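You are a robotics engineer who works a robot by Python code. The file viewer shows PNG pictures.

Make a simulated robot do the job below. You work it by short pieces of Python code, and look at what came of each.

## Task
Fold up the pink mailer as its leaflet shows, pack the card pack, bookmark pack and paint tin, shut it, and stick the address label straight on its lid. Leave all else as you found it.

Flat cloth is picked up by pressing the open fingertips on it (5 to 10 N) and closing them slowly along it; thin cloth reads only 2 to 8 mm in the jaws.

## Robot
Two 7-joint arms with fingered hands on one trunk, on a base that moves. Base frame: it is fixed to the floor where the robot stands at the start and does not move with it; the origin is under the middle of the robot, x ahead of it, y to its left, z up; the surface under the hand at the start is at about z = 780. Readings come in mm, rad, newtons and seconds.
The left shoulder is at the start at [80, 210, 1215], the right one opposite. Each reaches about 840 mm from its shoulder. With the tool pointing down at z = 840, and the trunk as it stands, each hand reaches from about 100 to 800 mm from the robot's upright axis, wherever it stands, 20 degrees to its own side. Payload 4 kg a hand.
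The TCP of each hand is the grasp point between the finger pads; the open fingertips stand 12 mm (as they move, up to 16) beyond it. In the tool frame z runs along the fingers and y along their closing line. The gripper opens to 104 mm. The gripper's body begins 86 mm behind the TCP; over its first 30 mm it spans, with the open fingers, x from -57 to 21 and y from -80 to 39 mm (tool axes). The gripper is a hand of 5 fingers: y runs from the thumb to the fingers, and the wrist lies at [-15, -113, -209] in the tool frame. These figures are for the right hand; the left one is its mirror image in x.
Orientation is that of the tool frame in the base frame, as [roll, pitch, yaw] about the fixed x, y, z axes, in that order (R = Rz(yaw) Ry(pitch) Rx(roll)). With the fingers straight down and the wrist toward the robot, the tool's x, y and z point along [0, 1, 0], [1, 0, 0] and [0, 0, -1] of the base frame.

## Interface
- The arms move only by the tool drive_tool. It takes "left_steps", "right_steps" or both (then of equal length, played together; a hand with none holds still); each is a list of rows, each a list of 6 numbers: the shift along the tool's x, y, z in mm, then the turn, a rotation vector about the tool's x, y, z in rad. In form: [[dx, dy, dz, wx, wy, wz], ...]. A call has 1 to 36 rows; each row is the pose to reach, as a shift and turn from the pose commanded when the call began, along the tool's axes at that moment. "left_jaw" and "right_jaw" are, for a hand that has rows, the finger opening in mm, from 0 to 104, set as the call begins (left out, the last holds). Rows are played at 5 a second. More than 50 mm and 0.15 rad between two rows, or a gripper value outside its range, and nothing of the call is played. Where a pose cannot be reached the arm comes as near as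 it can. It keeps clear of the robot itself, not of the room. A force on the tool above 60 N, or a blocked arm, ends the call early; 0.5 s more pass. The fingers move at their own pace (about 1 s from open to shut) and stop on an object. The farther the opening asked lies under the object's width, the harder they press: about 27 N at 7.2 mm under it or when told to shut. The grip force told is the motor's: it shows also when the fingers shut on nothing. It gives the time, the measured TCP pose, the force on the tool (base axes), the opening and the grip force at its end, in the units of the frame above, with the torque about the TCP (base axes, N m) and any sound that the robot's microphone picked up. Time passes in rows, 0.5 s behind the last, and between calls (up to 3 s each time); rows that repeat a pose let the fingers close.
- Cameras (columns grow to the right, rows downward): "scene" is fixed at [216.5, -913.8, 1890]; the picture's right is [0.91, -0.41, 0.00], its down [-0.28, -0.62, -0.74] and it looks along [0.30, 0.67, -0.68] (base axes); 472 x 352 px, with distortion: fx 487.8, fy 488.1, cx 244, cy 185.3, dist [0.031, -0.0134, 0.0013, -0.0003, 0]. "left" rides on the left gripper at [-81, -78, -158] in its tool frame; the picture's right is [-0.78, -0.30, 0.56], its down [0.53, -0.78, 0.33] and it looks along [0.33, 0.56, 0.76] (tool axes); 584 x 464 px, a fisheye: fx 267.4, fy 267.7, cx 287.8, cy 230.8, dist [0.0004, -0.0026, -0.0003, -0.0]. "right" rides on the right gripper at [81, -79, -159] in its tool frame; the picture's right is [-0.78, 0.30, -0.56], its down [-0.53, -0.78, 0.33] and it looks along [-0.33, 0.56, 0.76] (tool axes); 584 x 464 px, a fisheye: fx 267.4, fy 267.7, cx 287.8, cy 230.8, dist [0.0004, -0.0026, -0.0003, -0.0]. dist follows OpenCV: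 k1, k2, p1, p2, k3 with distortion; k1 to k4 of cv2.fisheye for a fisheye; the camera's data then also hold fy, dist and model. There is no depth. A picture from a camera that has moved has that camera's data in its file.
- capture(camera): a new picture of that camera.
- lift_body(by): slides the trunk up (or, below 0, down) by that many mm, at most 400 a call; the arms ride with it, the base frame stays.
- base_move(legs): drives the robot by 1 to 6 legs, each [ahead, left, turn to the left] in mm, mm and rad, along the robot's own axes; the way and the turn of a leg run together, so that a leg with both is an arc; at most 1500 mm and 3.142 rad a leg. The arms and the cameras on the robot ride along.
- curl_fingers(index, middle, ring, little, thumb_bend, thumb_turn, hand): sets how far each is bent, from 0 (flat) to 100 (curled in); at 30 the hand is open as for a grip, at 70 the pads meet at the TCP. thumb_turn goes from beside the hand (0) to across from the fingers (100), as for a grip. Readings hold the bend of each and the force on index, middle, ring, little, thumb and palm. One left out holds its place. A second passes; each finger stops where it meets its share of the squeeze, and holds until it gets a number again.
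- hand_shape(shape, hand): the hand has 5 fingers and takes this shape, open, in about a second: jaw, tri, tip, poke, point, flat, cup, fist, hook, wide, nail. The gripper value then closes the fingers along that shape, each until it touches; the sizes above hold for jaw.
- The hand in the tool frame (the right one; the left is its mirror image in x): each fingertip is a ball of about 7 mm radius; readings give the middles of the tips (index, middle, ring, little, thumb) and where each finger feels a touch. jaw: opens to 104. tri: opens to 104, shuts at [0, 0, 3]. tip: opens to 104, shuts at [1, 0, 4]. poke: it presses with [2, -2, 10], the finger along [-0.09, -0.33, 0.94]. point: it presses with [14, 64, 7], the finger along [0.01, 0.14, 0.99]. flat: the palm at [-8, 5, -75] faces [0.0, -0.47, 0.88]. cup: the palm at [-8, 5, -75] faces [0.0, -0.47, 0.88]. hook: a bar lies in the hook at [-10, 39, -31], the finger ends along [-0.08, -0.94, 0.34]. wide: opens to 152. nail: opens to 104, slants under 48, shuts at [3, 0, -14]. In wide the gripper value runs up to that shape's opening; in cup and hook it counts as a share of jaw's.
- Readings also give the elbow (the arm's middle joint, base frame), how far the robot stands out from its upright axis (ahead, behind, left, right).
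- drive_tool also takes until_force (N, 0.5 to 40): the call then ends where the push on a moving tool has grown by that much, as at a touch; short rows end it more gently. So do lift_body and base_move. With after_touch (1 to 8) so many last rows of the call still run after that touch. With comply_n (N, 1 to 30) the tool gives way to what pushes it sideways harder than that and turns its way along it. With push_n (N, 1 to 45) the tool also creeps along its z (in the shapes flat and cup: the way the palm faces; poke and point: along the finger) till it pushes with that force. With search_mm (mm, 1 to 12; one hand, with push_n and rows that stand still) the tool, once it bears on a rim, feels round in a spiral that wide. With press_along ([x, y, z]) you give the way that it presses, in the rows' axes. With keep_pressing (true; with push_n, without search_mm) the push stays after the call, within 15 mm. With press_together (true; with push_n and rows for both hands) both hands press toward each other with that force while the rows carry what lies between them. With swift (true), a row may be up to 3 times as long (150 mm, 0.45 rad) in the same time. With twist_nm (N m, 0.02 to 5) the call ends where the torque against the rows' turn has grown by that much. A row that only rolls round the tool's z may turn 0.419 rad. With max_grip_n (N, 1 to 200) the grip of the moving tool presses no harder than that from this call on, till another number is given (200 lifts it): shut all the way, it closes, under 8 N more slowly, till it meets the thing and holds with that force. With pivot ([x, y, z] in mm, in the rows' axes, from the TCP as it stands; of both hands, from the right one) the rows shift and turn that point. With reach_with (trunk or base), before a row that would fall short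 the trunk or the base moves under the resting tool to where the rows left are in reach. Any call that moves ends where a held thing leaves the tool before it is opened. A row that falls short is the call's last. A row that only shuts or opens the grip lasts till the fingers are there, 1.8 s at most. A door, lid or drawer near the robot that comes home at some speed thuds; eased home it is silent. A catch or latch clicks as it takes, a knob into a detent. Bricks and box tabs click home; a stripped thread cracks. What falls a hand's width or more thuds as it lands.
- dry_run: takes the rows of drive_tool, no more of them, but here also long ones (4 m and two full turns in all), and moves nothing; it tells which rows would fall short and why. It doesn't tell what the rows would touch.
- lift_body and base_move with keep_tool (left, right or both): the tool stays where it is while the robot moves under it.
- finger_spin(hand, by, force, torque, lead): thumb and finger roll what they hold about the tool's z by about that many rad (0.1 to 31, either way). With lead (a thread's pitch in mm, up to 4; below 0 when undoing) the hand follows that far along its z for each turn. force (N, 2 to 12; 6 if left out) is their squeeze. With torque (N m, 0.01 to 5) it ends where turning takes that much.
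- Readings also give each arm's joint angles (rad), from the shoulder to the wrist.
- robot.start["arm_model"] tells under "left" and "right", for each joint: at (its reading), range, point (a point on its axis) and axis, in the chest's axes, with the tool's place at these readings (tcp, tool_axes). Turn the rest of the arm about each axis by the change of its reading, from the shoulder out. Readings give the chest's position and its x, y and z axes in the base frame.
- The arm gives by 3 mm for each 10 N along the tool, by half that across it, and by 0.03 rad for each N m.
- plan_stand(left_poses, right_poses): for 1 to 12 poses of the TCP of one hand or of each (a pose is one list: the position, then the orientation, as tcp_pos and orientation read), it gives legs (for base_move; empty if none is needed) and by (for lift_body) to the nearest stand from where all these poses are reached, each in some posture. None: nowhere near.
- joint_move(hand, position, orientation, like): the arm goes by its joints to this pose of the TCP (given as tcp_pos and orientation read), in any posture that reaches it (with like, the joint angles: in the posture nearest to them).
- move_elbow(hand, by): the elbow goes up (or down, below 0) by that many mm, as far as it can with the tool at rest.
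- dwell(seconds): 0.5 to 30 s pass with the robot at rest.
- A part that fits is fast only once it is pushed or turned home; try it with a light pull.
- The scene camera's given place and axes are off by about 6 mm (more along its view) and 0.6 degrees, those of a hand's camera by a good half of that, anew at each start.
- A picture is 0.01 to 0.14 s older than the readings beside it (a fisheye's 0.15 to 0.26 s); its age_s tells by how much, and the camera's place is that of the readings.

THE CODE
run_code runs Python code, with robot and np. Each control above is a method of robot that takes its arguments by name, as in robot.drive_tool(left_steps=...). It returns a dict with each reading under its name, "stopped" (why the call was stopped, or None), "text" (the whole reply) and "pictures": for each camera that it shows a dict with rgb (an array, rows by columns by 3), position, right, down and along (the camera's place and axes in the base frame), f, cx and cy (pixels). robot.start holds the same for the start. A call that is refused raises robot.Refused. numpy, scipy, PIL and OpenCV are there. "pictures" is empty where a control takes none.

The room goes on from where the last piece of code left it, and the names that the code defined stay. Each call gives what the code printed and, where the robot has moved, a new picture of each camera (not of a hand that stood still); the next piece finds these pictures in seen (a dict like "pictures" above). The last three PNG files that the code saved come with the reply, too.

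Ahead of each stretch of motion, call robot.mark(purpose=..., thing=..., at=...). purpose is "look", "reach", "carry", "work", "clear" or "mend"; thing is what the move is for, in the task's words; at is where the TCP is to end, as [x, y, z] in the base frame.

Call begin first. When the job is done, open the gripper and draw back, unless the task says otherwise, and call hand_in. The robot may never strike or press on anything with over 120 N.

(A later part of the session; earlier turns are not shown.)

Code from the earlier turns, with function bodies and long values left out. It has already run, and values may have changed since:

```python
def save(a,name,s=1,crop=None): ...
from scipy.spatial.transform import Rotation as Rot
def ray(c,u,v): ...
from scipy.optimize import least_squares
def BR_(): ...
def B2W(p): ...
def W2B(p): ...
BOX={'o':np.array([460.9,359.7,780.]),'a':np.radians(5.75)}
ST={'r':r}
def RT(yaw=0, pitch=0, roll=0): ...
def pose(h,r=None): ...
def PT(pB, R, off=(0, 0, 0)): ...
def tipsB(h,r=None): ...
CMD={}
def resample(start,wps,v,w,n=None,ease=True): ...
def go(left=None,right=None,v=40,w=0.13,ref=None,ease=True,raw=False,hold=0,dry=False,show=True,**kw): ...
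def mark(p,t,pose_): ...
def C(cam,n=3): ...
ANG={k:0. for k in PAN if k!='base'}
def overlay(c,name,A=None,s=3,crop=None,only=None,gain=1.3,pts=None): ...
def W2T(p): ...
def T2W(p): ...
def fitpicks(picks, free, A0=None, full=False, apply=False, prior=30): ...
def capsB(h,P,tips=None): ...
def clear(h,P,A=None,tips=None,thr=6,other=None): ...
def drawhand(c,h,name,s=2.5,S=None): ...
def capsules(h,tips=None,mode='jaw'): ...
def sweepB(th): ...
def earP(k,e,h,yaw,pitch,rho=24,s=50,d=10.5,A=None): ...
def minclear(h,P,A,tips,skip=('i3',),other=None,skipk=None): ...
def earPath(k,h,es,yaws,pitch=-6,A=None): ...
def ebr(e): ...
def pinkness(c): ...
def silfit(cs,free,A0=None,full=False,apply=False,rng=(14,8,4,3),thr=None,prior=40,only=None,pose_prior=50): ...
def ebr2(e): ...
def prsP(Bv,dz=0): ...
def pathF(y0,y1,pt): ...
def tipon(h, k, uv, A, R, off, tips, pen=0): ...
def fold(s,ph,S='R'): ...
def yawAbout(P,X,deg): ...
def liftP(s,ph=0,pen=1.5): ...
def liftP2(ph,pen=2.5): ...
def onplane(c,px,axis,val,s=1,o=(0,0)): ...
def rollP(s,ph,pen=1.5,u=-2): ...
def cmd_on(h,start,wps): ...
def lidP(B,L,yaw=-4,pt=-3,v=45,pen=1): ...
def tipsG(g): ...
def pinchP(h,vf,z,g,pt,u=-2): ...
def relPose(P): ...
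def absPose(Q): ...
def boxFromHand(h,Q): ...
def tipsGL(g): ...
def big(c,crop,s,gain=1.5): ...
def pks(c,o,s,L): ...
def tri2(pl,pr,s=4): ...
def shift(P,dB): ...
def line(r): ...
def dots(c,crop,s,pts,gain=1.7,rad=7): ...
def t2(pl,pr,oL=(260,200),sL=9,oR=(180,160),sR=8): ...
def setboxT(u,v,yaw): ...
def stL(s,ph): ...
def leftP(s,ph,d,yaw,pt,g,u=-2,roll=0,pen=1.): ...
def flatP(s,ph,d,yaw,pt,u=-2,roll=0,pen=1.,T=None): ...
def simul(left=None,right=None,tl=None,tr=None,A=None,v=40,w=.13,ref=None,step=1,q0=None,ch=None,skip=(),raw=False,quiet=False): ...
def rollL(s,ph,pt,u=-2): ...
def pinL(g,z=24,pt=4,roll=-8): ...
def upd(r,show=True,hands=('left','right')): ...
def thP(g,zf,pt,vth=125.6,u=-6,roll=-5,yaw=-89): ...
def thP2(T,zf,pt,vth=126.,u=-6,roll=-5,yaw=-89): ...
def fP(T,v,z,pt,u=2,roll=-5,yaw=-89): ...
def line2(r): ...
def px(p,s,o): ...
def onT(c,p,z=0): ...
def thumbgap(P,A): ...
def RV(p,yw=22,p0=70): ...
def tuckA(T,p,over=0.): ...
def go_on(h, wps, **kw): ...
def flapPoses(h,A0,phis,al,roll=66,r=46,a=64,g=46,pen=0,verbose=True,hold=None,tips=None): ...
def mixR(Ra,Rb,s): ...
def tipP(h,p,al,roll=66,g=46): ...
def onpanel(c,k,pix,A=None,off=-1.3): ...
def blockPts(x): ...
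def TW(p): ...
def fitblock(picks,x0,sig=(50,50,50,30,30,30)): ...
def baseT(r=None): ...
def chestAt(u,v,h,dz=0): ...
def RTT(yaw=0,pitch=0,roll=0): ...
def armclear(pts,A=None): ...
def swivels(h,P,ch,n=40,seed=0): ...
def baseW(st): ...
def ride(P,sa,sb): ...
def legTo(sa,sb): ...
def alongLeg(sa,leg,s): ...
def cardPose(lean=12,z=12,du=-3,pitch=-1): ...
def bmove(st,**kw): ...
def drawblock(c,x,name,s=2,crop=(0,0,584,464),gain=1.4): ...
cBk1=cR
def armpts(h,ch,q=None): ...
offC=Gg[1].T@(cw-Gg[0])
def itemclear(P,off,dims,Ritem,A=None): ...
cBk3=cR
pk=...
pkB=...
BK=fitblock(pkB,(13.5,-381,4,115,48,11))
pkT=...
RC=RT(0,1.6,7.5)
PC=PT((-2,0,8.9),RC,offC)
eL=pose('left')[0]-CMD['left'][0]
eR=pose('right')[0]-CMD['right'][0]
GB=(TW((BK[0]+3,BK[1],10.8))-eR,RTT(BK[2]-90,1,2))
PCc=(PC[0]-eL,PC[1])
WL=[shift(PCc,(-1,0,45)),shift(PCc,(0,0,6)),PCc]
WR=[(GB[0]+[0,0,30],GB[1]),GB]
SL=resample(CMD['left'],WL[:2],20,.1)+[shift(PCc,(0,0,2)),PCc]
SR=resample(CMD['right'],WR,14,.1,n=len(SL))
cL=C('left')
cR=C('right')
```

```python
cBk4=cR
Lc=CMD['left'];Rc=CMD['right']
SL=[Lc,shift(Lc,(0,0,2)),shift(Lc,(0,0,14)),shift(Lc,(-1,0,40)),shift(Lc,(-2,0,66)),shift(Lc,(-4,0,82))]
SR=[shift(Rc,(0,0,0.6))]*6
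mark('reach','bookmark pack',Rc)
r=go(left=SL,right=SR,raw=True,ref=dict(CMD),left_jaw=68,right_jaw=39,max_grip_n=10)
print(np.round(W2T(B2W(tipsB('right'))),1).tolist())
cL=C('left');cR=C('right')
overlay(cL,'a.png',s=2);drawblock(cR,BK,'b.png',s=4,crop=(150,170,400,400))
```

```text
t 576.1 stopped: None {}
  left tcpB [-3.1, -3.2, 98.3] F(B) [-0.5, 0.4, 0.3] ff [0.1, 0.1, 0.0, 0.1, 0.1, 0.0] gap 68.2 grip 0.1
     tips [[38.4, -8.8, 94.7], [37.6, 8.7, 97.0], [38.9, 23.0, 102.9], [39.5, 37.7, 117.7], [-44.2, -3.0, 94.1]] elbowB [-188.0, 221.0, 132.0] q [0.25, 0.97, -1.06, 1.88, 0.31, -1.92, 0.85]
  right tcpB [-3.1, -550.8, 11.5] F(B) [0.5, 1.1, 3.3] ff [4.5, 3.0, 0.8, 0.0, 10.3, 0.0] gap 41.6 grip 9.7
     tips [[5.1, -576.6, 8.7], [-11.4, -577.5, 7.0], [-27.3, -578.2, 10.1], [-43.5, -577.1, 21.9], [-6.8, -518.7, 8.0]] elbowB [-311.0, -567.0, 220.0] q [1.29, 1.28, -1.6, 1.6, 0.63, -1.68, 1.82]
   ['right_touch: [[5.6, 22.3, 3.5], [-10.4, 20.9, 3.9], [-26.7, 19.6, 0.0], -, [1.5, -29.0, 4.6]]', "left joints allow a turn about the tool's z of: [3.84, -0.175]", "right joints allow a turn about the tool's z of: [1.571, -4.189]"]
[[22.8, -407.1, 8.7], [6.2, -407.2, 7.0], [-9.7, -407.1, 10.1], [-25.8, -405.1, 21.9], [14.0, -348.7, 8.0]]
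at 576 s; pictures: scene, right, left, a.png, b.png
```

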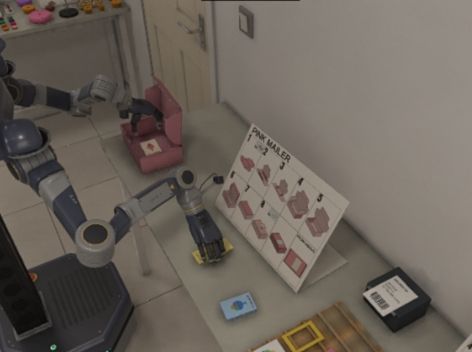

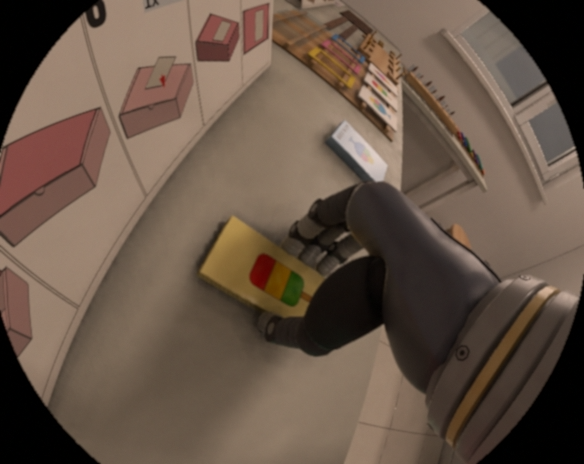

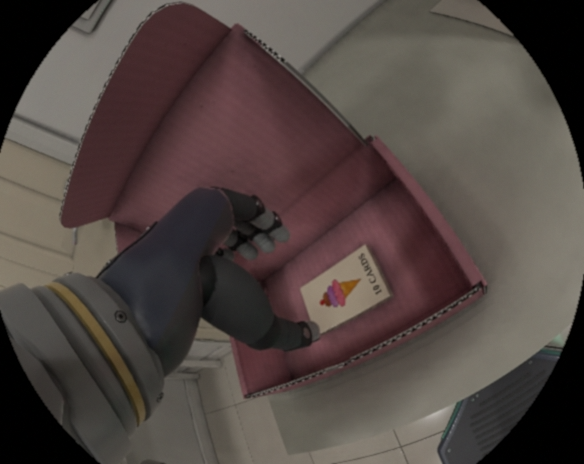

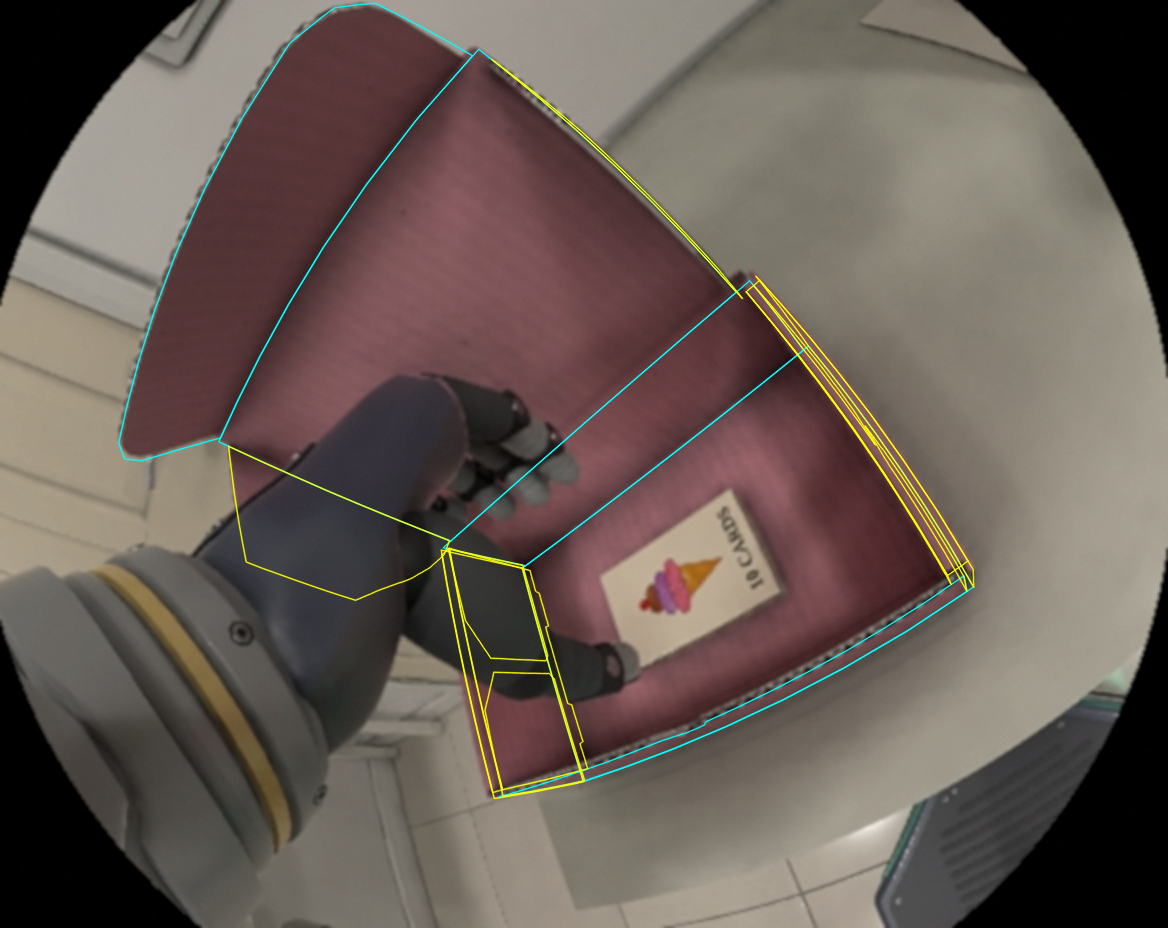

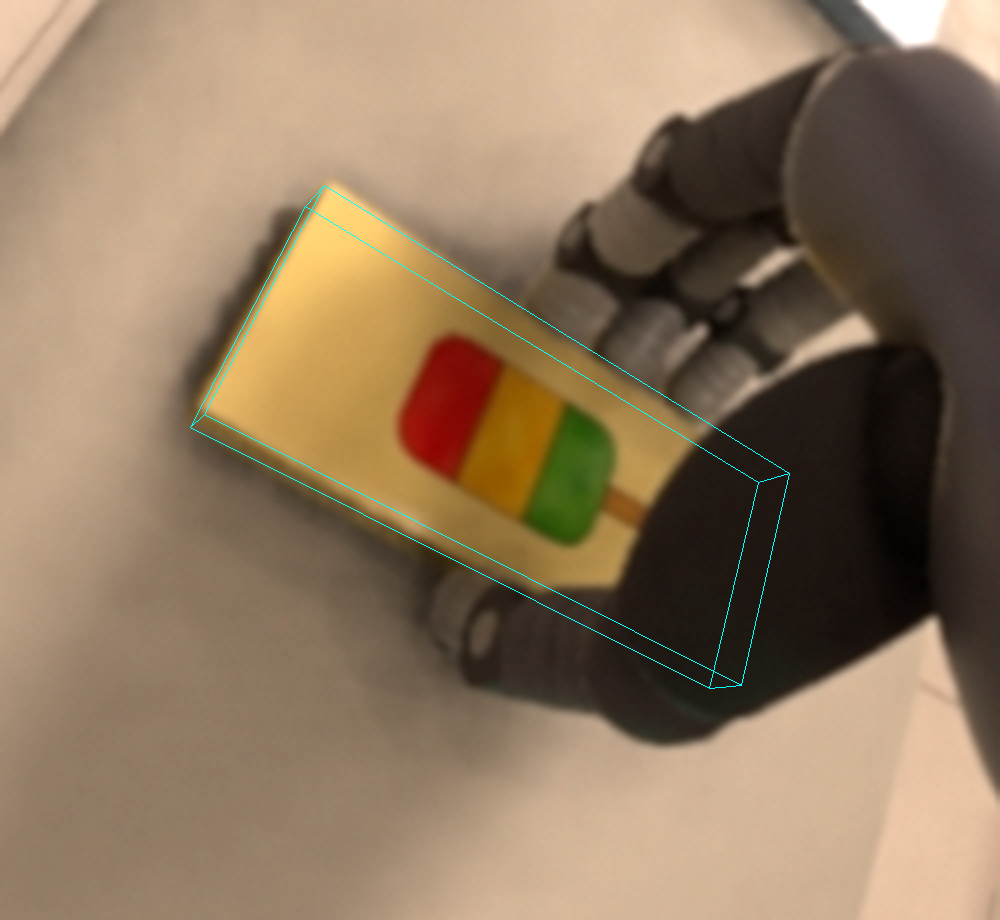

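```python
def onB(c,p,z):
    d=ray(c,*p);o=np.array(c['position']);return W2B(o+d*(BOX['o'][2]+z-o[2])/d[2])
cs=np.array([onB(cL,px(p,2,(0,0)),13.8) for p in [(600,576),(728,490),(779,592)]]);print(cs.round(1),(cs[0]+cs[2]).round(1)/2)
GgB=pose('right');offB=GgB[1].T@(TW((BK[0],BK[1]+2.7,0.5+5.2))-GgB[0]);RiB=GgB[1].T@Rot.from_euler('z',BK[2]+5.81,degrees=True).as_matrix();print(offB.round(1))
RB=RT(0,1,2);PB=PT((-1,0,13.8+5.2),RB,offB);print(W2B(PB[0]).round(1),clear('right',PB,ANG,tipsG(62),thr=15))
t68L=tipsGL(68)
def stripPose(h=76.5,v=116.5,roll=-35,u=-17):
    # thumb and index tips side by side on the left wall's top strip
    def f(x):
        R=RT(x[0],x[1],roll);d=(R@(t68L[0]-t68L[4]))@BR_();return [d[1],d[2]+0.5]
    x=least_squares(f,[0,0]).x;R=RT(x[0],x[1],roll);return PT((u,v,h),R,(t68L[0]+t68L[4])/2)
HS=stripPose();print(np.round(W2B(HS[0]+t68L@HS[1].T),1).tolist(),clear('left',HS,ANG,t68L,thr=12))
for L_ in (20,50,70,90): print(L_,clear('left',HS,{**ANG,'L':L_,'T':105},t68L,thr=8))
Hv=shift(HS,(0,14,14));Lc=CMD['left'];Rc=CMD['right']
WL=[PT((-50,30,112),Lc[1]),PT((-58,100,112),mixR(Lc[1],HS[1],.6)),PT((-42,138,100),HS[1]),Hv]
WR=[(Rc[0]+[0,0,14],Rc[1]),(TW((5,-350,75)),mixR(Rc[1],RB,.08)),(TW((-10,-150,120)),mixR(Rc[1],RB,.65)),PT((-52,-135,118),RB),PT((-46,-45,114),RB),shift(PB,(-3,0,78))]
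tr=np.array(ST['r']['right_fingertips'])
SR=[(Rc[0]+[0,0,5],Rc[1])]+resample((Rc[0]+[0,0,5],Rc[1]),WR,40,.13);SL=resample(Lc,WL,22,.1);SL+=[SL[-1]]*(len(SR)-len(SL))
q,out=simul(left=SL,right=SR,tl=t68L,tr=tr,A=ANG,raw=True,ref=dict(CMD))
print([itemclear(P,offB,(114,48,11),RiB) for P in out['right']])
```

```text
[[ 29.3  48.7  13.8]
 [ 27.8 -40.2  13.8]
 [-30.5 -39.9  13.8]] [-0.6  4.4 13.8]
[-1.8 -3.2  5.7]
[ 2.1  1.6 24.8] {'B:m1': 4, 'B:m2': 5, 'B:m3': 13, 'B:r1': 7, 'B:r2': 8, 'B:r3': 14, 'F:t1': 15, 'L:m1': 6, 'L:m2': 7, 'L:r1': 8, 'L:r2': 9, 'base:i3': 13, 'base:m3': 13, 'base:t3': 13, 'table:i3': 15, 'table:m3': 15, 'table:t3': 15}
[[24.4, 116.5, 76.3], [23.2, 130.5, 66.7], [21.9, 146.1, 60.2], [22.1, 165.9, 61.4], [-58.4, 116.5, 76.7]] {'F:t3': 11, 'eBL:i3': 6, 'eBL:m3': 9, 'eFL:t3': 4, 'iL:i3': 4, 'iL:t3': 4, 'rL:i3': -3, 'rL:m3': 8, 'rL:t3': -3, 'sL:i3': 0, 'sL:m3': 4, 'sL:t3': 0}
20 {'eBL:i3': 6, 'eFL:t3': 4, 'fL:i3': 6, 'iL:i3': 4, 'iL:t3': 4, 'rL:i3': -3, 'rL:m3': 8, 'rL:t3': -3, 'sL:i3': 0, 'sL:m3': 4, 'sL:t3': 0}
50 {'eBL:i3': 6, 'eFL:t3': 4, 'fL:i3': 2, 'iL:i3': 4, 'iL:t3': 4, 'rL:i3': -3, 'rL:m3': 8, 'rL:t3': -3, 'sL:i3': 0, 'sL:m3': 4, 'sL:t3': 0}
70 {'eBL:i3': 6, 'eFL:t3': 4, 'fL:i3': 2, 'fL:t3': 3, 'iL:i3': 4, 'iL:t3': 4, 'rL:i3': -3, 'rL:m3': 8, 'rL:t3': -3, 'sL:i3': 0, 'sL:m3': 4, 'sL:t3': 0}
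90 {'L:i3': 6, 'L:t3': 5, 'eBL:i3': 6, 'eFL:t3': 4, 'fL:i3': 4, 'fL:t3': 4, 'iL:i3': 4, 'iL:t3': 4, 'rL:i3': -3, 'rL:m3': 8, 'rL:t3': -3, 'sL:i3': 0, 'sL:m3': 4, 'sL:t3': 0}
 0 | l [-13, 3, 101] (28, 'L:m1') ik 0 mg 0.10 elb [-187, 240, 147] | r [-3, -552, 16] (5, 'table:m3') ik 0 mg 0.32 elb [-308, -570, 230]
 1 | l [-29, 15, 106] (26, 'F:t3') ik 0 mg 0.11 elb [-184, 268, 174] | r [-6, -546, 34] (23, 'table:m3') ik 0 mg 0.31 elb [-308, -574, 248]
 2 | l [-45, 27, 111] (32, 'F:t3') ik 0 mg 0.16 elb [-183, 297, 216] | r [-14, -526, 67] (56, 'table:m3') ik 0 mg 0.30 elb [-311, -580, 280]
 3 | l [-51, 41, 112] (27, 'fL:l2') ik 0 mg 0.29 elb [-202, 330, 240] | r [-19, -498, 80] (69, 'table:m3') ik 0 mg 0.33 elb [-311, -581, 301]
 4 | l [-53, 55, 112] (19, 'fL:r1') ik 0 mg 0.41 elb [-233, 360, 247] | r [-23, -467, 87] (76, 'table:m3') ik 0 mg 0.36 elb [-308, -580, 314]
 5 | l [-55, 70, 112] (14, 'fL:r1') ik 0 mg 0.39 elb [-268, 383, 243] | r [-26, -437, 94] (83, 'table:m3') ik 0 mg 0.39 elb [-303, -579, 324]
 6 | l [-56, 85, 112] (12, 'fL:m1') ik 0 mg 0.38 elb [-306, 398, 232] | r [-30, -406, 101] (90, 'table:m3') ik 0 mg 0.41 elb [-296, -576, 330]
 7 | l [-58, 99, 112] (18, 'fL:m1') ik 0 mg 0.39 elb [-342, 405, 217] | r [-34, -376, 108] (97, 'table:m3') ik 0 mg 0.42 elb [-287, -572, 334]
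 8 | l [-53, 111, 108] (22, 'rL:m3') ik 0 mg 0.43 elb [-369, 404, 198] | r [-38, -345, 115] (99, '') ik 0 mg 0.39 elb [-275, -568, 336]
 9 | l [-48, 123, 105] (22, 'rL:m3') ik 0 mg 0.49 elb [-391, 399, 179] | r [-42, -313, 120] (99, '') ik 0 mg 0.36 elb [-259, -560, 338]
10 | l [-43, 135, 101] (24, 'rL:i3') ik 0 mg 0.46 elb [-407, 389, 160] | r [-44, -274, 119] (99, '') ik 0 mg 0.35 elb [-229, -543, 339]
11 | l [-27, 136, 95] (20, 'rL:t3') ik 0 mg 0.50 elb [-396, 384, 151] | r [-46, -234, 119] (99, '') ik 0 mg 0.36 elb [-201, -522, 339]
12 | l [-17, 135, 91] (16, 'rL:t3') ik 0 mg 0.54 elb [-387, 380, 146] | r [-49, -195, 119] (77, 'sR:t3') ik 0 mg 0.38 elb [-174, -498, 338]
13 | l [-17, 135, 91] (16, 'rL:t3') ik 0 mg 0.54 elb [-386, 377, 142] | r [-51, -156, 118] (46, 'fR:i1') ik 0 mg 0.42 elb [-151, -471, 335]
14 | l [-17, 135, 91] (16, 'rL:t3') ik 0 mg 0.55 elb [-386, 374, 138] | r [-51, -117, 117] (22, 'fR:m1') ik 0 mg 0.45 elb [-128, -437, 334]
15 | l [-17, 135, 91] (16, 'rL:t3') ik 0 mg 0.55 elb [-385, 371, 134] | r [-48, -77, 115] (15, 'fR:r1') ik 0 mg 0.42 elb [-109, -395, 335]
16 | l [-17, 135, 91] (16, 'rL:t3') ik 0 mg 0.56 elb [-384, 368, 130] | r [-41, -40, 113] (26, 'fR:l1') ik 0 mg 0.41 elb [-98, -356, 333]
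17 | l [-17, 135, 91] (16, 'rL:t3') ik 0 mg 0.56 elb [-384, 366, 127] | r [-14, -12, 106] (34, 'fR:palm') ik 0 mg 0.45 elb [-93, -332, 324]
18 | l [-17, 135, 91] (16, 'rL:t3') ik 0 mg 0.57 elb [-383, 364, 124] | r [-1, 2, 103] (24, 'L:m1') ik 0 mg 0.47 elb [-91, -320, 317]
[400.0, 393.4, 369.0, 335.8, 300.1, 265.4, 231.9, 199.7, 169.1, 138.2, 101.2, 67.2, 40.8, 35.2, 34.1, 32.2, 31.0, 42.2, 50.8]
at 576 s; pictures: none, as the robot has not moved
```

```python
PB=PT((-3,3,13.8+5.2),RB,offB);WR[-1]=shift(PB,(-2,0,74))
SR=[(Rc[0]+[0,0,5],Rc[1])]+resample((Rc[0]+[0,0,5],Rc[1]),WR,40,.13);SL=resample(Lc,WL,22,.1);SL+=[SL[-1]]*(len(SR)-len(SL))
mark('carry','bookmark pack',PB)
r=go(left=SL,right=SR,raw=True,ref=dict(CMD))
cL=C('left');cR=C('right')
overlay(cL,'a.png',s=2);overlay(cR,'b.png',s=2)
```

```text
t 581.1 stopped: None {}
  left tcpB [-16.6, 134.8, 92.1] F(B) [0.5, -0.4, -1.2] ff [0.0, 0.0, 0.1, 0.1, 0.0, 0.0] gap 68.2 grip 0.2
     tips [[25.2, 130.5, 91.0], [22.9, 144.8, 80.7], [23.1, 159.3, 75.3], [22.6, 180.2, 76.1], [-57.7, 129.8, 91.2]] elbowB [-352.0, 265.0, 49.0] q [1.0, 0.56, -0.78, 1.93, 0.95, -1.54, 0.44]
  right tcpB [-3.2, 5.2, 97.9] F(B) [-0.7, -0.1, -0.6] ff [5.1, 3.3, 0.9, 0.1, 9.4, 0.0] gap 41.3 grip 9.1
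     tips [[22.6, 11.3, 95.2], [22.4, -6.2, 95.5], [21.4, -21.9, 96.6], [18.3, -37.9, 108.4], [-35.5, 5.2, 94.2]] elbowB [-90.0, -318.0, 279.0] q [0.08, 1.48, -1.5, 1.64, 0.81, -1.62, 1.58]
   ['right_touch: [[7.2, 21.7, 4.1], [-11.1, 21.0, 2.8], [-27.0, 21.2, -1.0], -, [-0.6, -26.6, 2.7]]', "left joints allow a turn about the tool's z of: [3.142, -2.967]", "right joints allow a turn about the tool's z of: [2.094, -3.142]"]
at 581 s; pictures: scene, right, left, a.png, b.png
```

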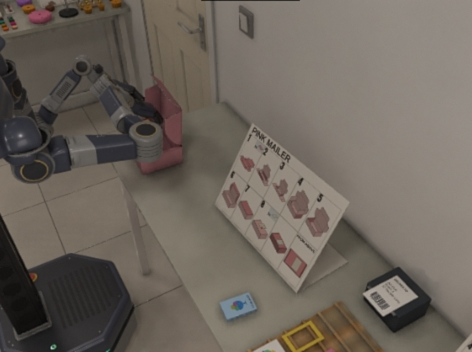

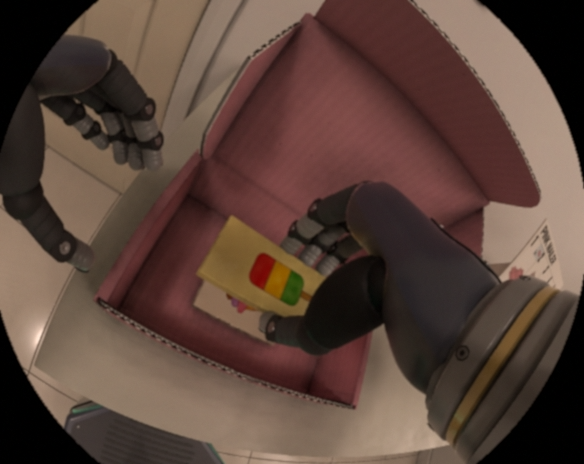

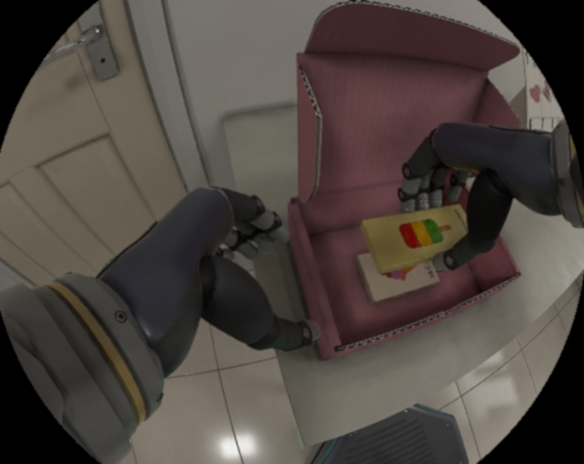

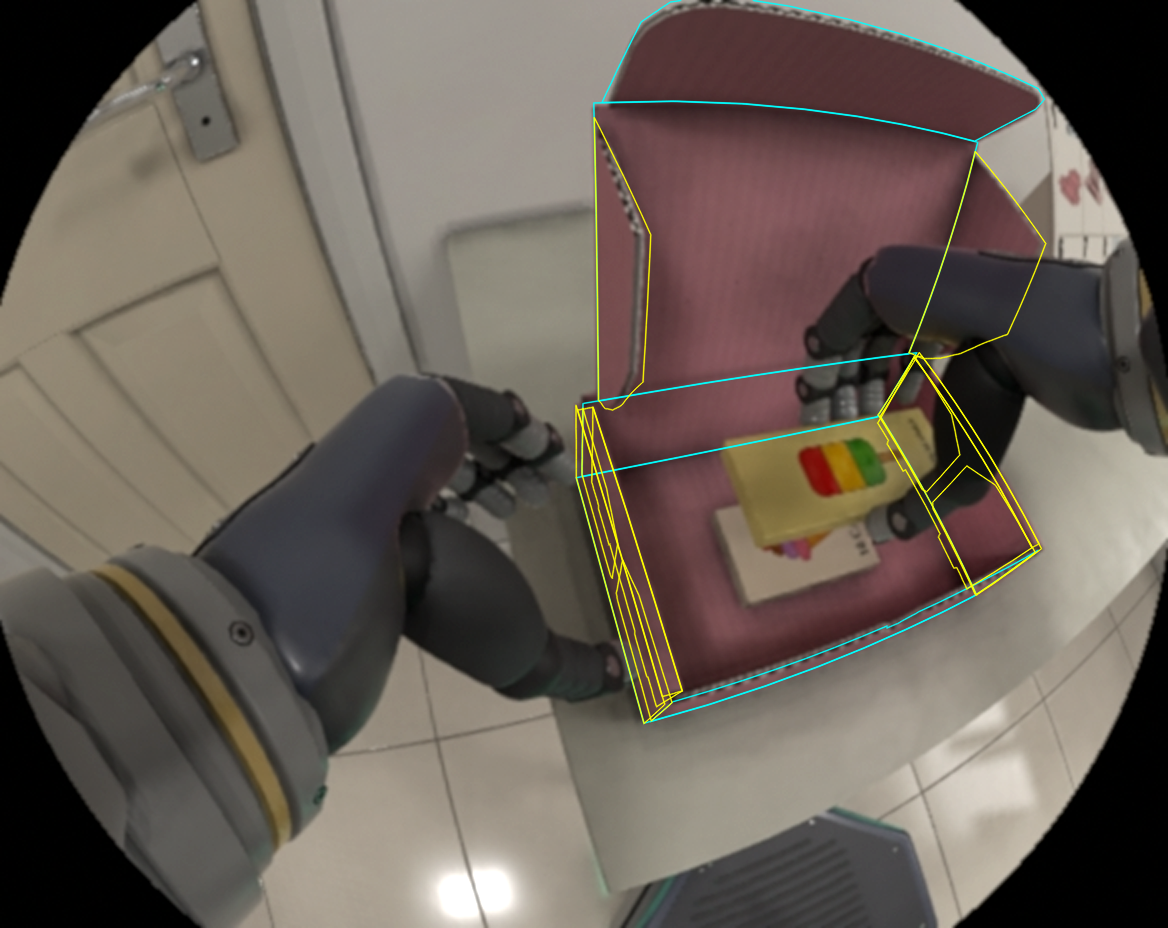

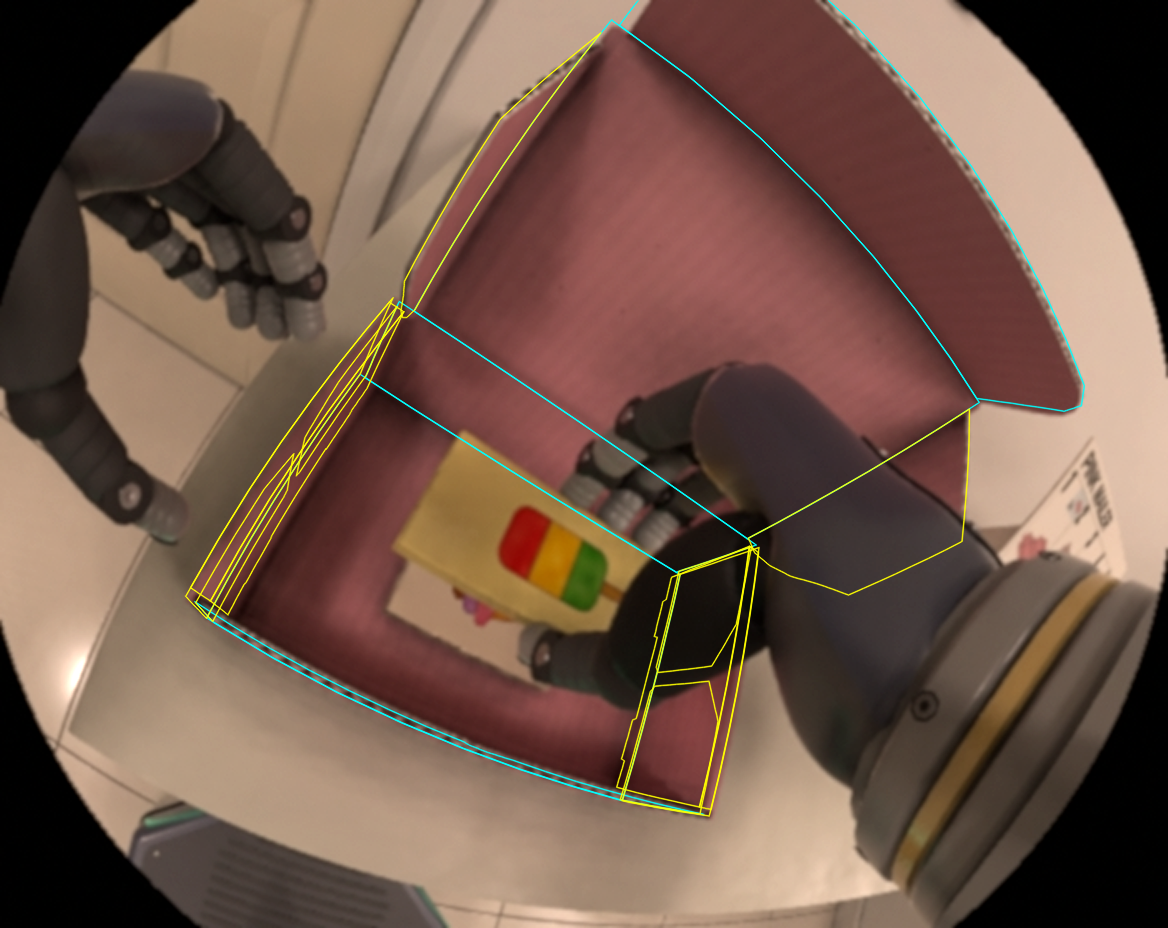

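```python
eR=pose('right')[0]-CMD['right'][0];print((eR@BR_()).round(1))
PBc=(PB[0]-eR,PB[1])
S=resample(CMD['right'],[shift(PBc,(0,0,40)),shift(PBc,(0,0,5))],22,.1)+[shift(PBc,(0,0,2)),shift(PBc,(0,0,0.3))]
r=go(right=S,raw=True,ref=dict(CMD))
cL=C('left');save(big(cL,(330,170,500,330),6,1.8),'a.png')
```

```text
[-1.4  0.6 -0.9]
t 582.8 stopped: None {}
  right tcpB [2.5, 5.0, 26.3] F(B) [0.1, 1.0, 0.1] ff [4.5, 3.3, 0.9, 0.1, 8.4, 0.1] gap 41.4 grip 9.1
     tips [[30.1, 11.0, 23.1], [28.1, -6.4, 23.9], [27.2, -22.1, 25.0], [24.1, -38.1, 36.8], [-29.7, 5.0, 22.6]] elbowB [-97.0, -317.0, 245.0] q [0.09, 1.36, -1.63, 1.6, 0.69, -1.51, 1.63]
   ['right_touch: [[5.4, 21.7, 3.9], [-11.2, 22.0, 3.3], [-26.8, 21.3, 0.3], -, [-0.5, -26.5, 3.3]]', "right joints allow a turn about the tool's z of: [2.094, -3.491]"]
at 583 s; pictures: scene, right, a.png
```

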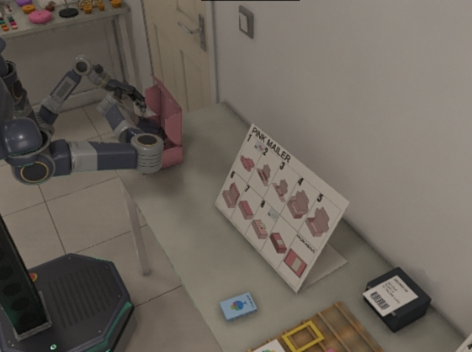

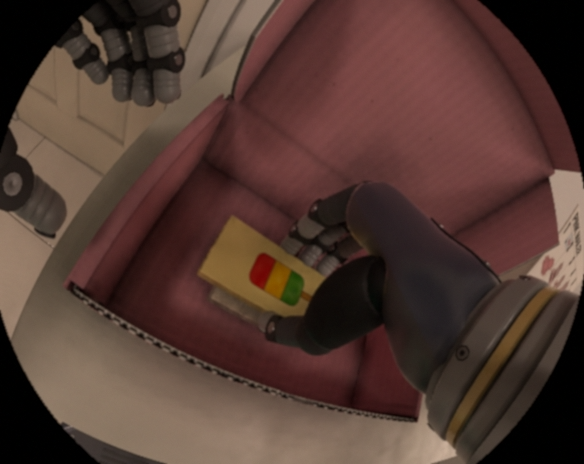

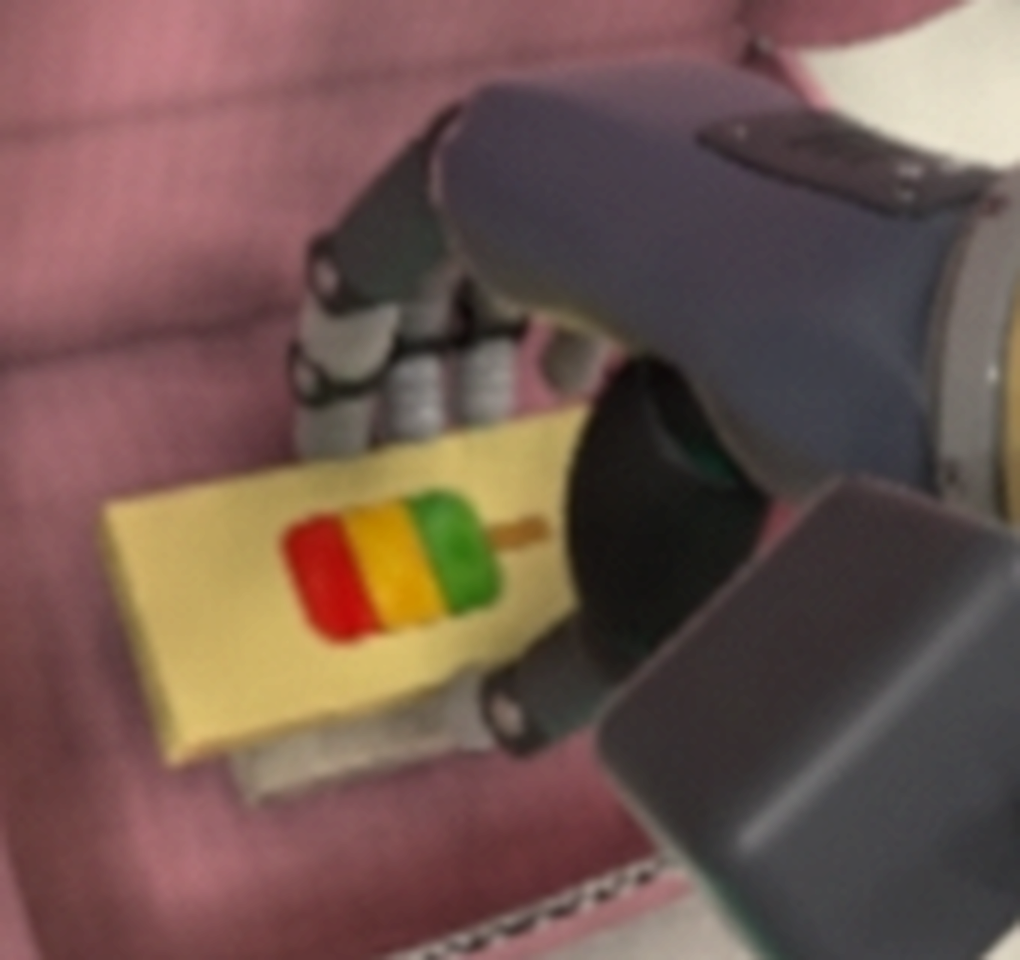

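```python
print('rack',[onT(cBk3,px(p,2,(0,0)),0).round().tolist() for p in [(733,304),(505,128)]])
Rc=CMD['right']
r=go(right=[shift(Rc,(-1.5,0,-1.4))],raw=True,ref=dict(CMD),show=False);Rc=CMD['right']
mark('clear','bookmark pack',shift(Rc,(0,0,80)))
r=go(right=[Rc,shift(Rc,(0,0,2)),shift(Rc,(-1,0,14)),shift(Rc,(-2,0,42)),shift(Rc,(-5,-2,72))],raw=True,ref=dict(CMD),right_jaw=57)
cR=C('right');cL=C('left');save(big(cL,(330,170,500,330),6,1.8),'a.png')
pkT+=[(cBk4,i,p) for i,p in []]
save(big(cBk4,(310,110,400,195),10,1.2),'b.png')
```

```text
rack [[-81.0, -715.0, 0.0], [179.0, -698.0, 0.0]]
t 585.9 stopped: None {}
  right tcpB [-4.9, 2.9, 97.6] F(B) [-0.0, -0.1, 0.5] ff [0.0, 0.0, 0.0, 0.0, 0.0, 0.0] gap 56.8 grip 0.1
     tips [[31.3, 9.7, 94.4], [29.4, -7.8, 94.4], [31.1, -25.1, 95.5], [33.5, -39.7, 109.8], [-41.8, 3.9, 94.3]] elbowB [-92.0, -319.0, 277.0] q [0.09, 1.48, -1.5, 1.66, 0.82, -1.64, 1.58]
   ["right joints allow a turn about the tool's z of: [2.094, -3.142]"]
at 586 s; pictures: scene, right, a.png, b.png
```

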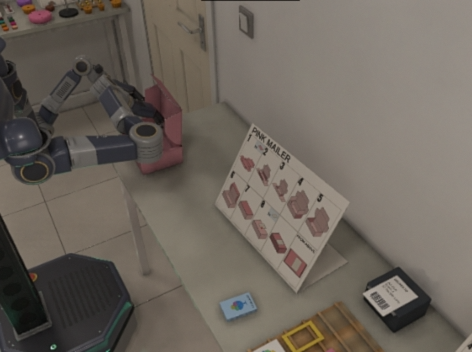

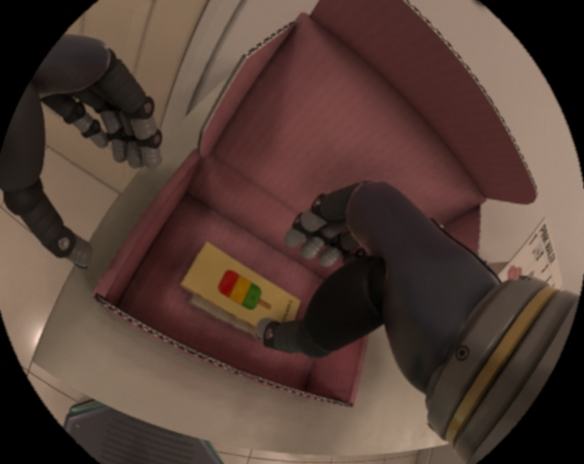

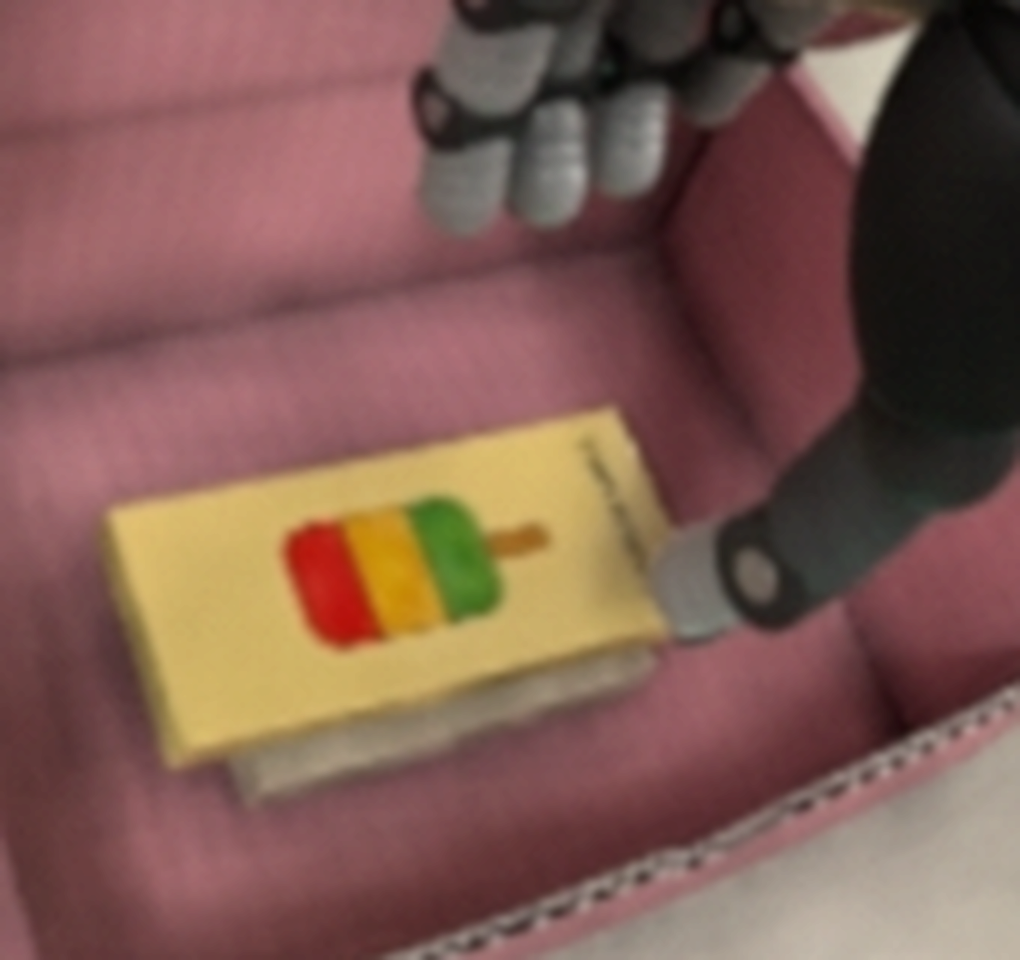

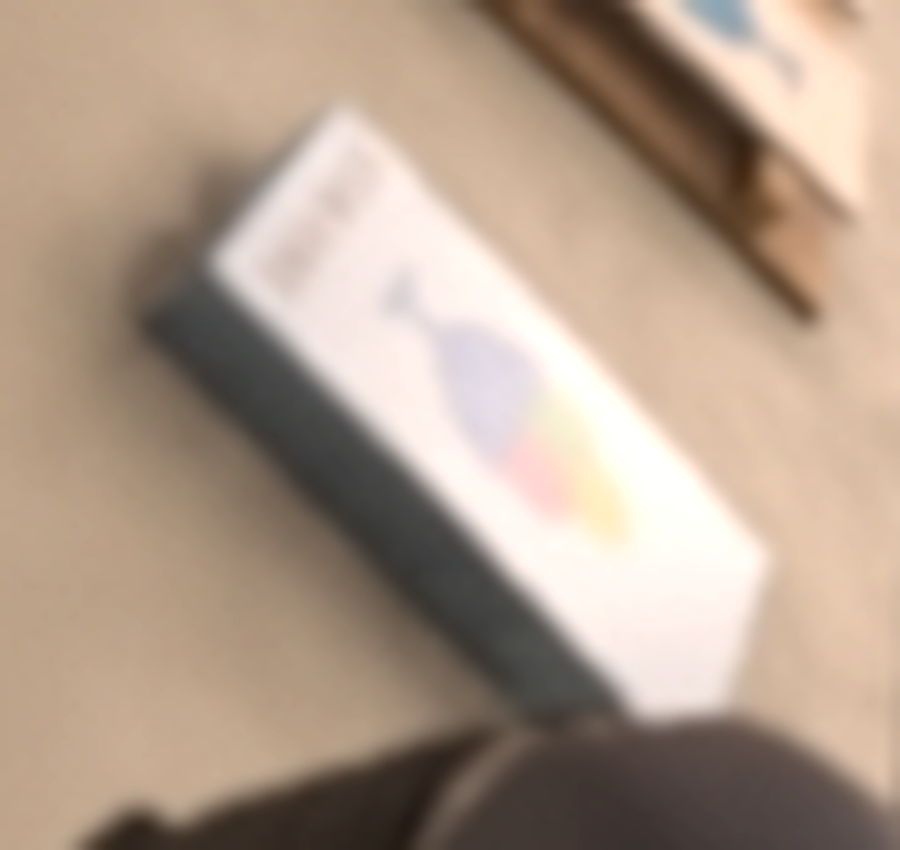

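```python
pkT+=[(cBk4,i,px(p,10,(310,110))) for i,p in [(0,(208,262)),(1,(342,98)),(2,(773,555)),(4,(143,322))]]
TIN=fitblock(pkT,(-18,-585,-6,86,57,14),sig=(50,50,10,10,10,20))
cs=np.array([onB(cL,px(p,6,(330,170)),24) for p in [(107,513),(612,405),(183,755)]]);print(cs.round(1),(cs[1]+cs[2]).round(1)/2)
Rc=CMD['right'];RTn=RTT(TIN[2]-90,1,2)
Tpre=(TW((TIN[0]+2,TIN[1]+12,56)),RTn)
WR=[PT((-50,-42,112),Rc[1]),PT((-62,-135,116),mixR(Rc[1],RTn,.05)),(TW((-20,-250,120)),mixR(Rc[1],RTn,.55)),(TW((-15,-500,100)),mixR(Rc[1],RTn,.95)),Tpre]
q,out=simul(right=WR,tr=tipsG(80),A=ANG,v=46,w=.14,ref=dict(CMD),step=1)
mark('reach','paint tin',(TW((TIN[0],TIN[1],12)),RTn))
r=go(right=WR,v=46,w=.14,ref=dict(CMD),right_jaw=80)
cR=C('right');drawblock(cR,TIN,'a.png',s=4,crop=(150,150,400,380),gain=1.1)
```

```text
block [ -16.2 -585.2   -7.6   85.6   56.9   11.1] res [[-0.2, -0.4], [-0.3, -0.8], [0.1, -0.6], [-0.2, -0.1], [1.9, -1.4], [1.1, 0.3], [-0.3, 1.0], [-0.5, 0.7], [-0.3, 0.8], [0.2, 0.5]]
[[ 24.6  60.9  24. ]
 [ 21.  -53.8  24. ]
 [-23.1  63.4  24. ]] [-1.05  4.8  24.  ]
 0 | r [-20, -13, 102] (23, 'F:t3') ik 0 mg 0.37 elb [-92, -332, 292]
 1 | r [-50, -42, 112] (22, 'fR:l2') ik 0 mg 0.34 elb [-97, -357, 313]
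 2 | r [-56, -85, 114] (12, 'fR:m1') ik 0 mg 0.36 elb [-110, -397, 327]
 3 | r [-61, -129, 116] (31, 'fR:i2') ik 0 mg 0.39 elb [-130, -438, 336]
 4 | r [-60, -172, 117] (62, 'sR:t3') ik 0 mg 0.38 elb [-153, -471, 343]
 5 | r [-58, -215, 117] (89, 'sR:t3') ik 0 mg 0.35 elb [-180, -500, 348]
 6 | r [-55, -259, 118] (99, '') ik 0 mg 0.33 elb [-211, -526, 350]
 7 | r [-53, -302, 118] (99, '') ik 0 mg 0.34 elb [-243, -547, 351]
 8 | r [-50, -345, 119] (99, '') ik 0 mg 0.36 elb [-275, -563, 350]
 9 | r [-48, -389, 120] (99, '') ik 0 mg 0.40 elb [-303, -573, 348]
10 | r [-45, -432, 119] (99, '') ik 0 mg 0.41 elb [-327, -580, 345]
11 | r [-42, -475, 116] (99, '') ik 0 mg 0.42 elb [-345, -584, 340]
12 | r [-39, -519, 112] (99, '') ik 0 mg 0.42 elb [-356, -586, 335]
13 | r [-36, -562, 109] (98, 'table:t3') ik 0 mg 0.40 elb [-361, -587, 329]
14 | r [-33, -605, 105] (95, 'table:t3') ik 0 mg 0.40 elb [-361, -587, 324]
15 | r [-29, -648, 102] (91, 'table:t3') ik 0 mg 0.42 elb [-355, -587, 317]
16 | r [-27, -689, 90] (79, 'table:t3') ik 0 mg 0.45 elb [-347, -586, 305]
17 | r [-24, -726, 67] (57, 'table:t3') ik 0 mg 0.48 elb [-339, -584, 287]
18 | r [-23, -744, 56] (46, 'table:t3') ik 0 mg 0.50 elb [-333, -582, 275]
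t 590.8 stopped: None {}
  right tcpB [-22.4, -745.3, 56.8] F(B) [0.1, -0.8, -0.5] ff [0.0, 0.0, 0.0, 0.0, 0.0, 0.0] gap 78.8 grip 0.0
     tips [[-19.6, -793.3, 54.1], [-36.7, -791.9, 53.2], [-53.7, -790.8, 55.8], [-68.1, -789.5, 71.4], [-18.3, -697.7, 52.2]] elbowB [-336.0, -581.0, 272.0] q [1.38, 1.45, -1.55, 1.11, 0.79, -1.43, 1.51]
   ["right joints allow a turn about the tool's z of: [1.047, -2.269]"]
at 591 s; pictures: scene, right, a.png
```

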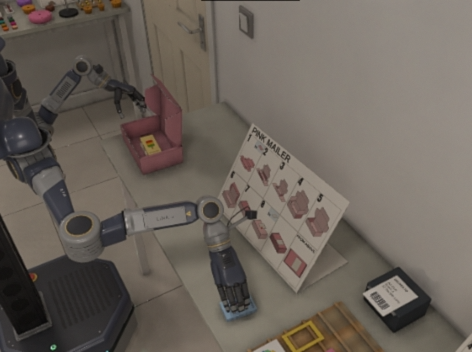

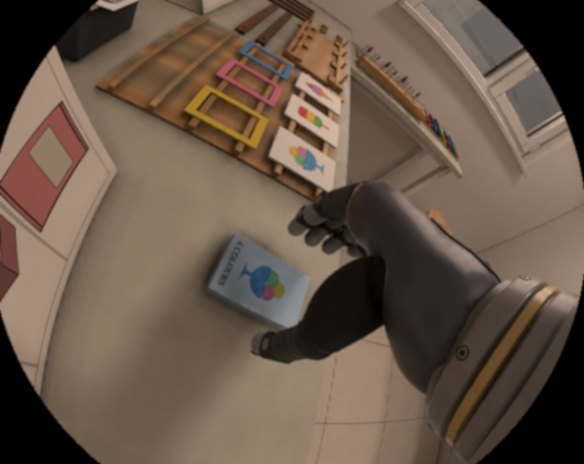

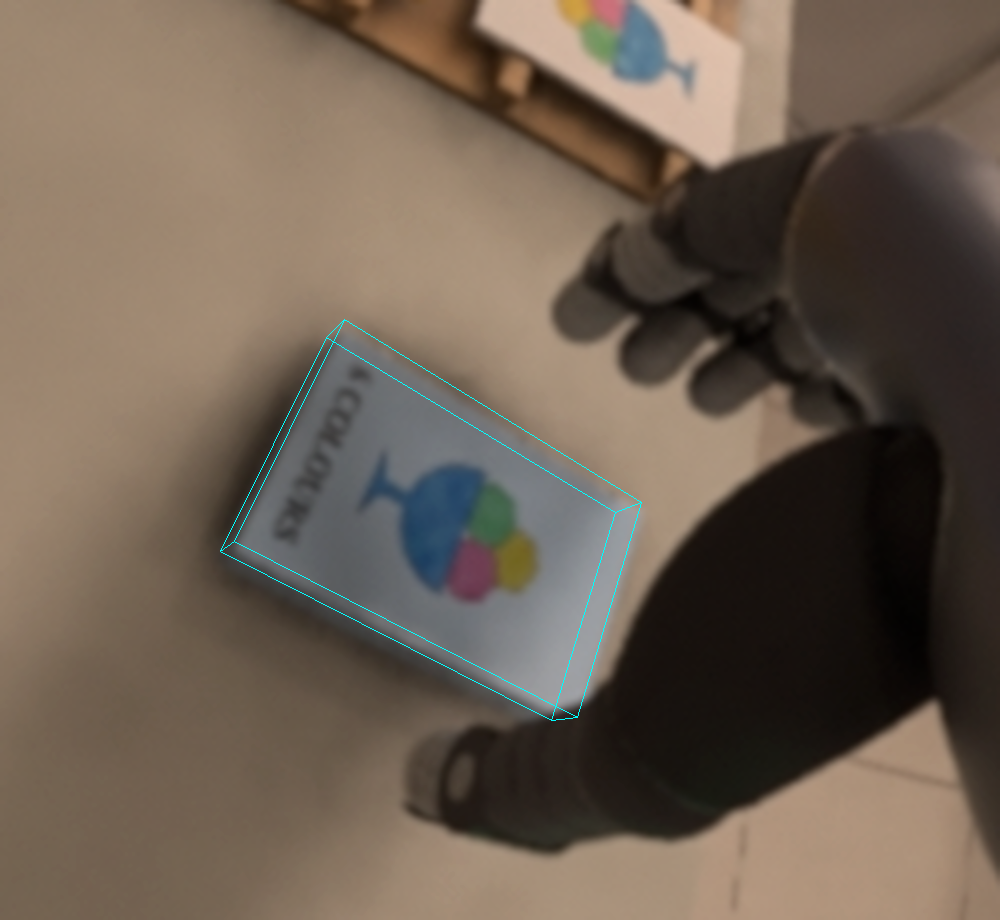

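```python
cPr1=cR;TIN[1]+=3
eR=pose('right')[0]-CMD['right'][0];print(eR.round(1))
GT=(TW((TIN[0]+3,TIN[1]+0.5,11.6))-eR,RTn)
r=go(right=[(GT[0]+[0,0,24],RTn),GT],v=14,ref=dict(CMD))
print(np.round(W2T(B2W(tipsB('right'))),1).tolist())
cPr2=C('right')
if max(r['right_finger forces'])<5 and W2T(pose('right')[0])[2]<13:
    r=go(right=[shift(GT,(0,0,.3))]*5,raw=True,ref=dict(CMD),right_jaw=48,max_grip_n=11)
    print(np.round(W2T(B2W(tipsB('right'))),1).tolist())
cR=C('right');drawblock(cR,TIN,'a.png',s=4,crop=(150,150,400,380),gain=1.3)
```

```text
[ 0.6 -0.8  0.8]
t 592.2 stopped: None {}
  right tcpB [-20.7, -752.7, 11.6] F(B) [0.5, 0.4, 1.0] ff [0.0, 0.0, 0.0, 0.1, 0.2, 0.0] gap 78.7 grip 0.0
     tips [[-18.0, -800.7, 8.8], [-35.0, -799.4, 7.9], [-52.1, -798.3, 10.4], [-66.5, -797.0, 26.0], [-16.7, -705.2, 7.2]] elbowB [-329.0, -578.0, 254.0] q [1.36, 1.38, -1.6, 1.04, 0.75, -1.34, 1.53]
   ["right joints allow a turn about the tool's z of: [0.873, -2.094]"]
[[-12.2, -629.8, 8.8], [-29.2, -627.5, 7.9], [-46.2, -625.5, 10.4], [-60.5, -623.5, 26.0], [-5.8, -534.4, 7.2]]
t 594.0 stopped: None {}
  right tcpB [-21.9, -751.4, 11.5] F(B) [-0.0, -0.2, 1.7] ff [5.6, 3.1, 1.4, 0.0, 11.8, 0.0] gap 50.8 grip 10.9
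     tips [[-18.2, -785.1, 8.4], [-35.5, -783.9, 8.7], [-52.2, -780.9, 10.8], [-66.3, -778.0, 23.0], [-18.5, -719.0, 7.8]] elbowB [-334.0, -574.0, 252.0] q [1.36, 1.38, -1.6, 1.04, 0.76, -1.34, 1.53]
   ['right_touch: [[5.6, 28.6, 3.7], [-11.7, 27.4, 4.2], [-27.5, 26.8, 0.0], -, [0.5, -29.6, 4.4]]', "right joints allow a turn about the tool's z of: [0.873, -2.094]"]
[[-11.6, -614.2, 8.4], [-28.8, -612.0, 8.7], [-45.3, -608.1, 10.8], [-59.3, -604.5, 23.0], [-8.4, -548.1, 7.8]]
at 594 s; pictures: scene, right, a.png
```

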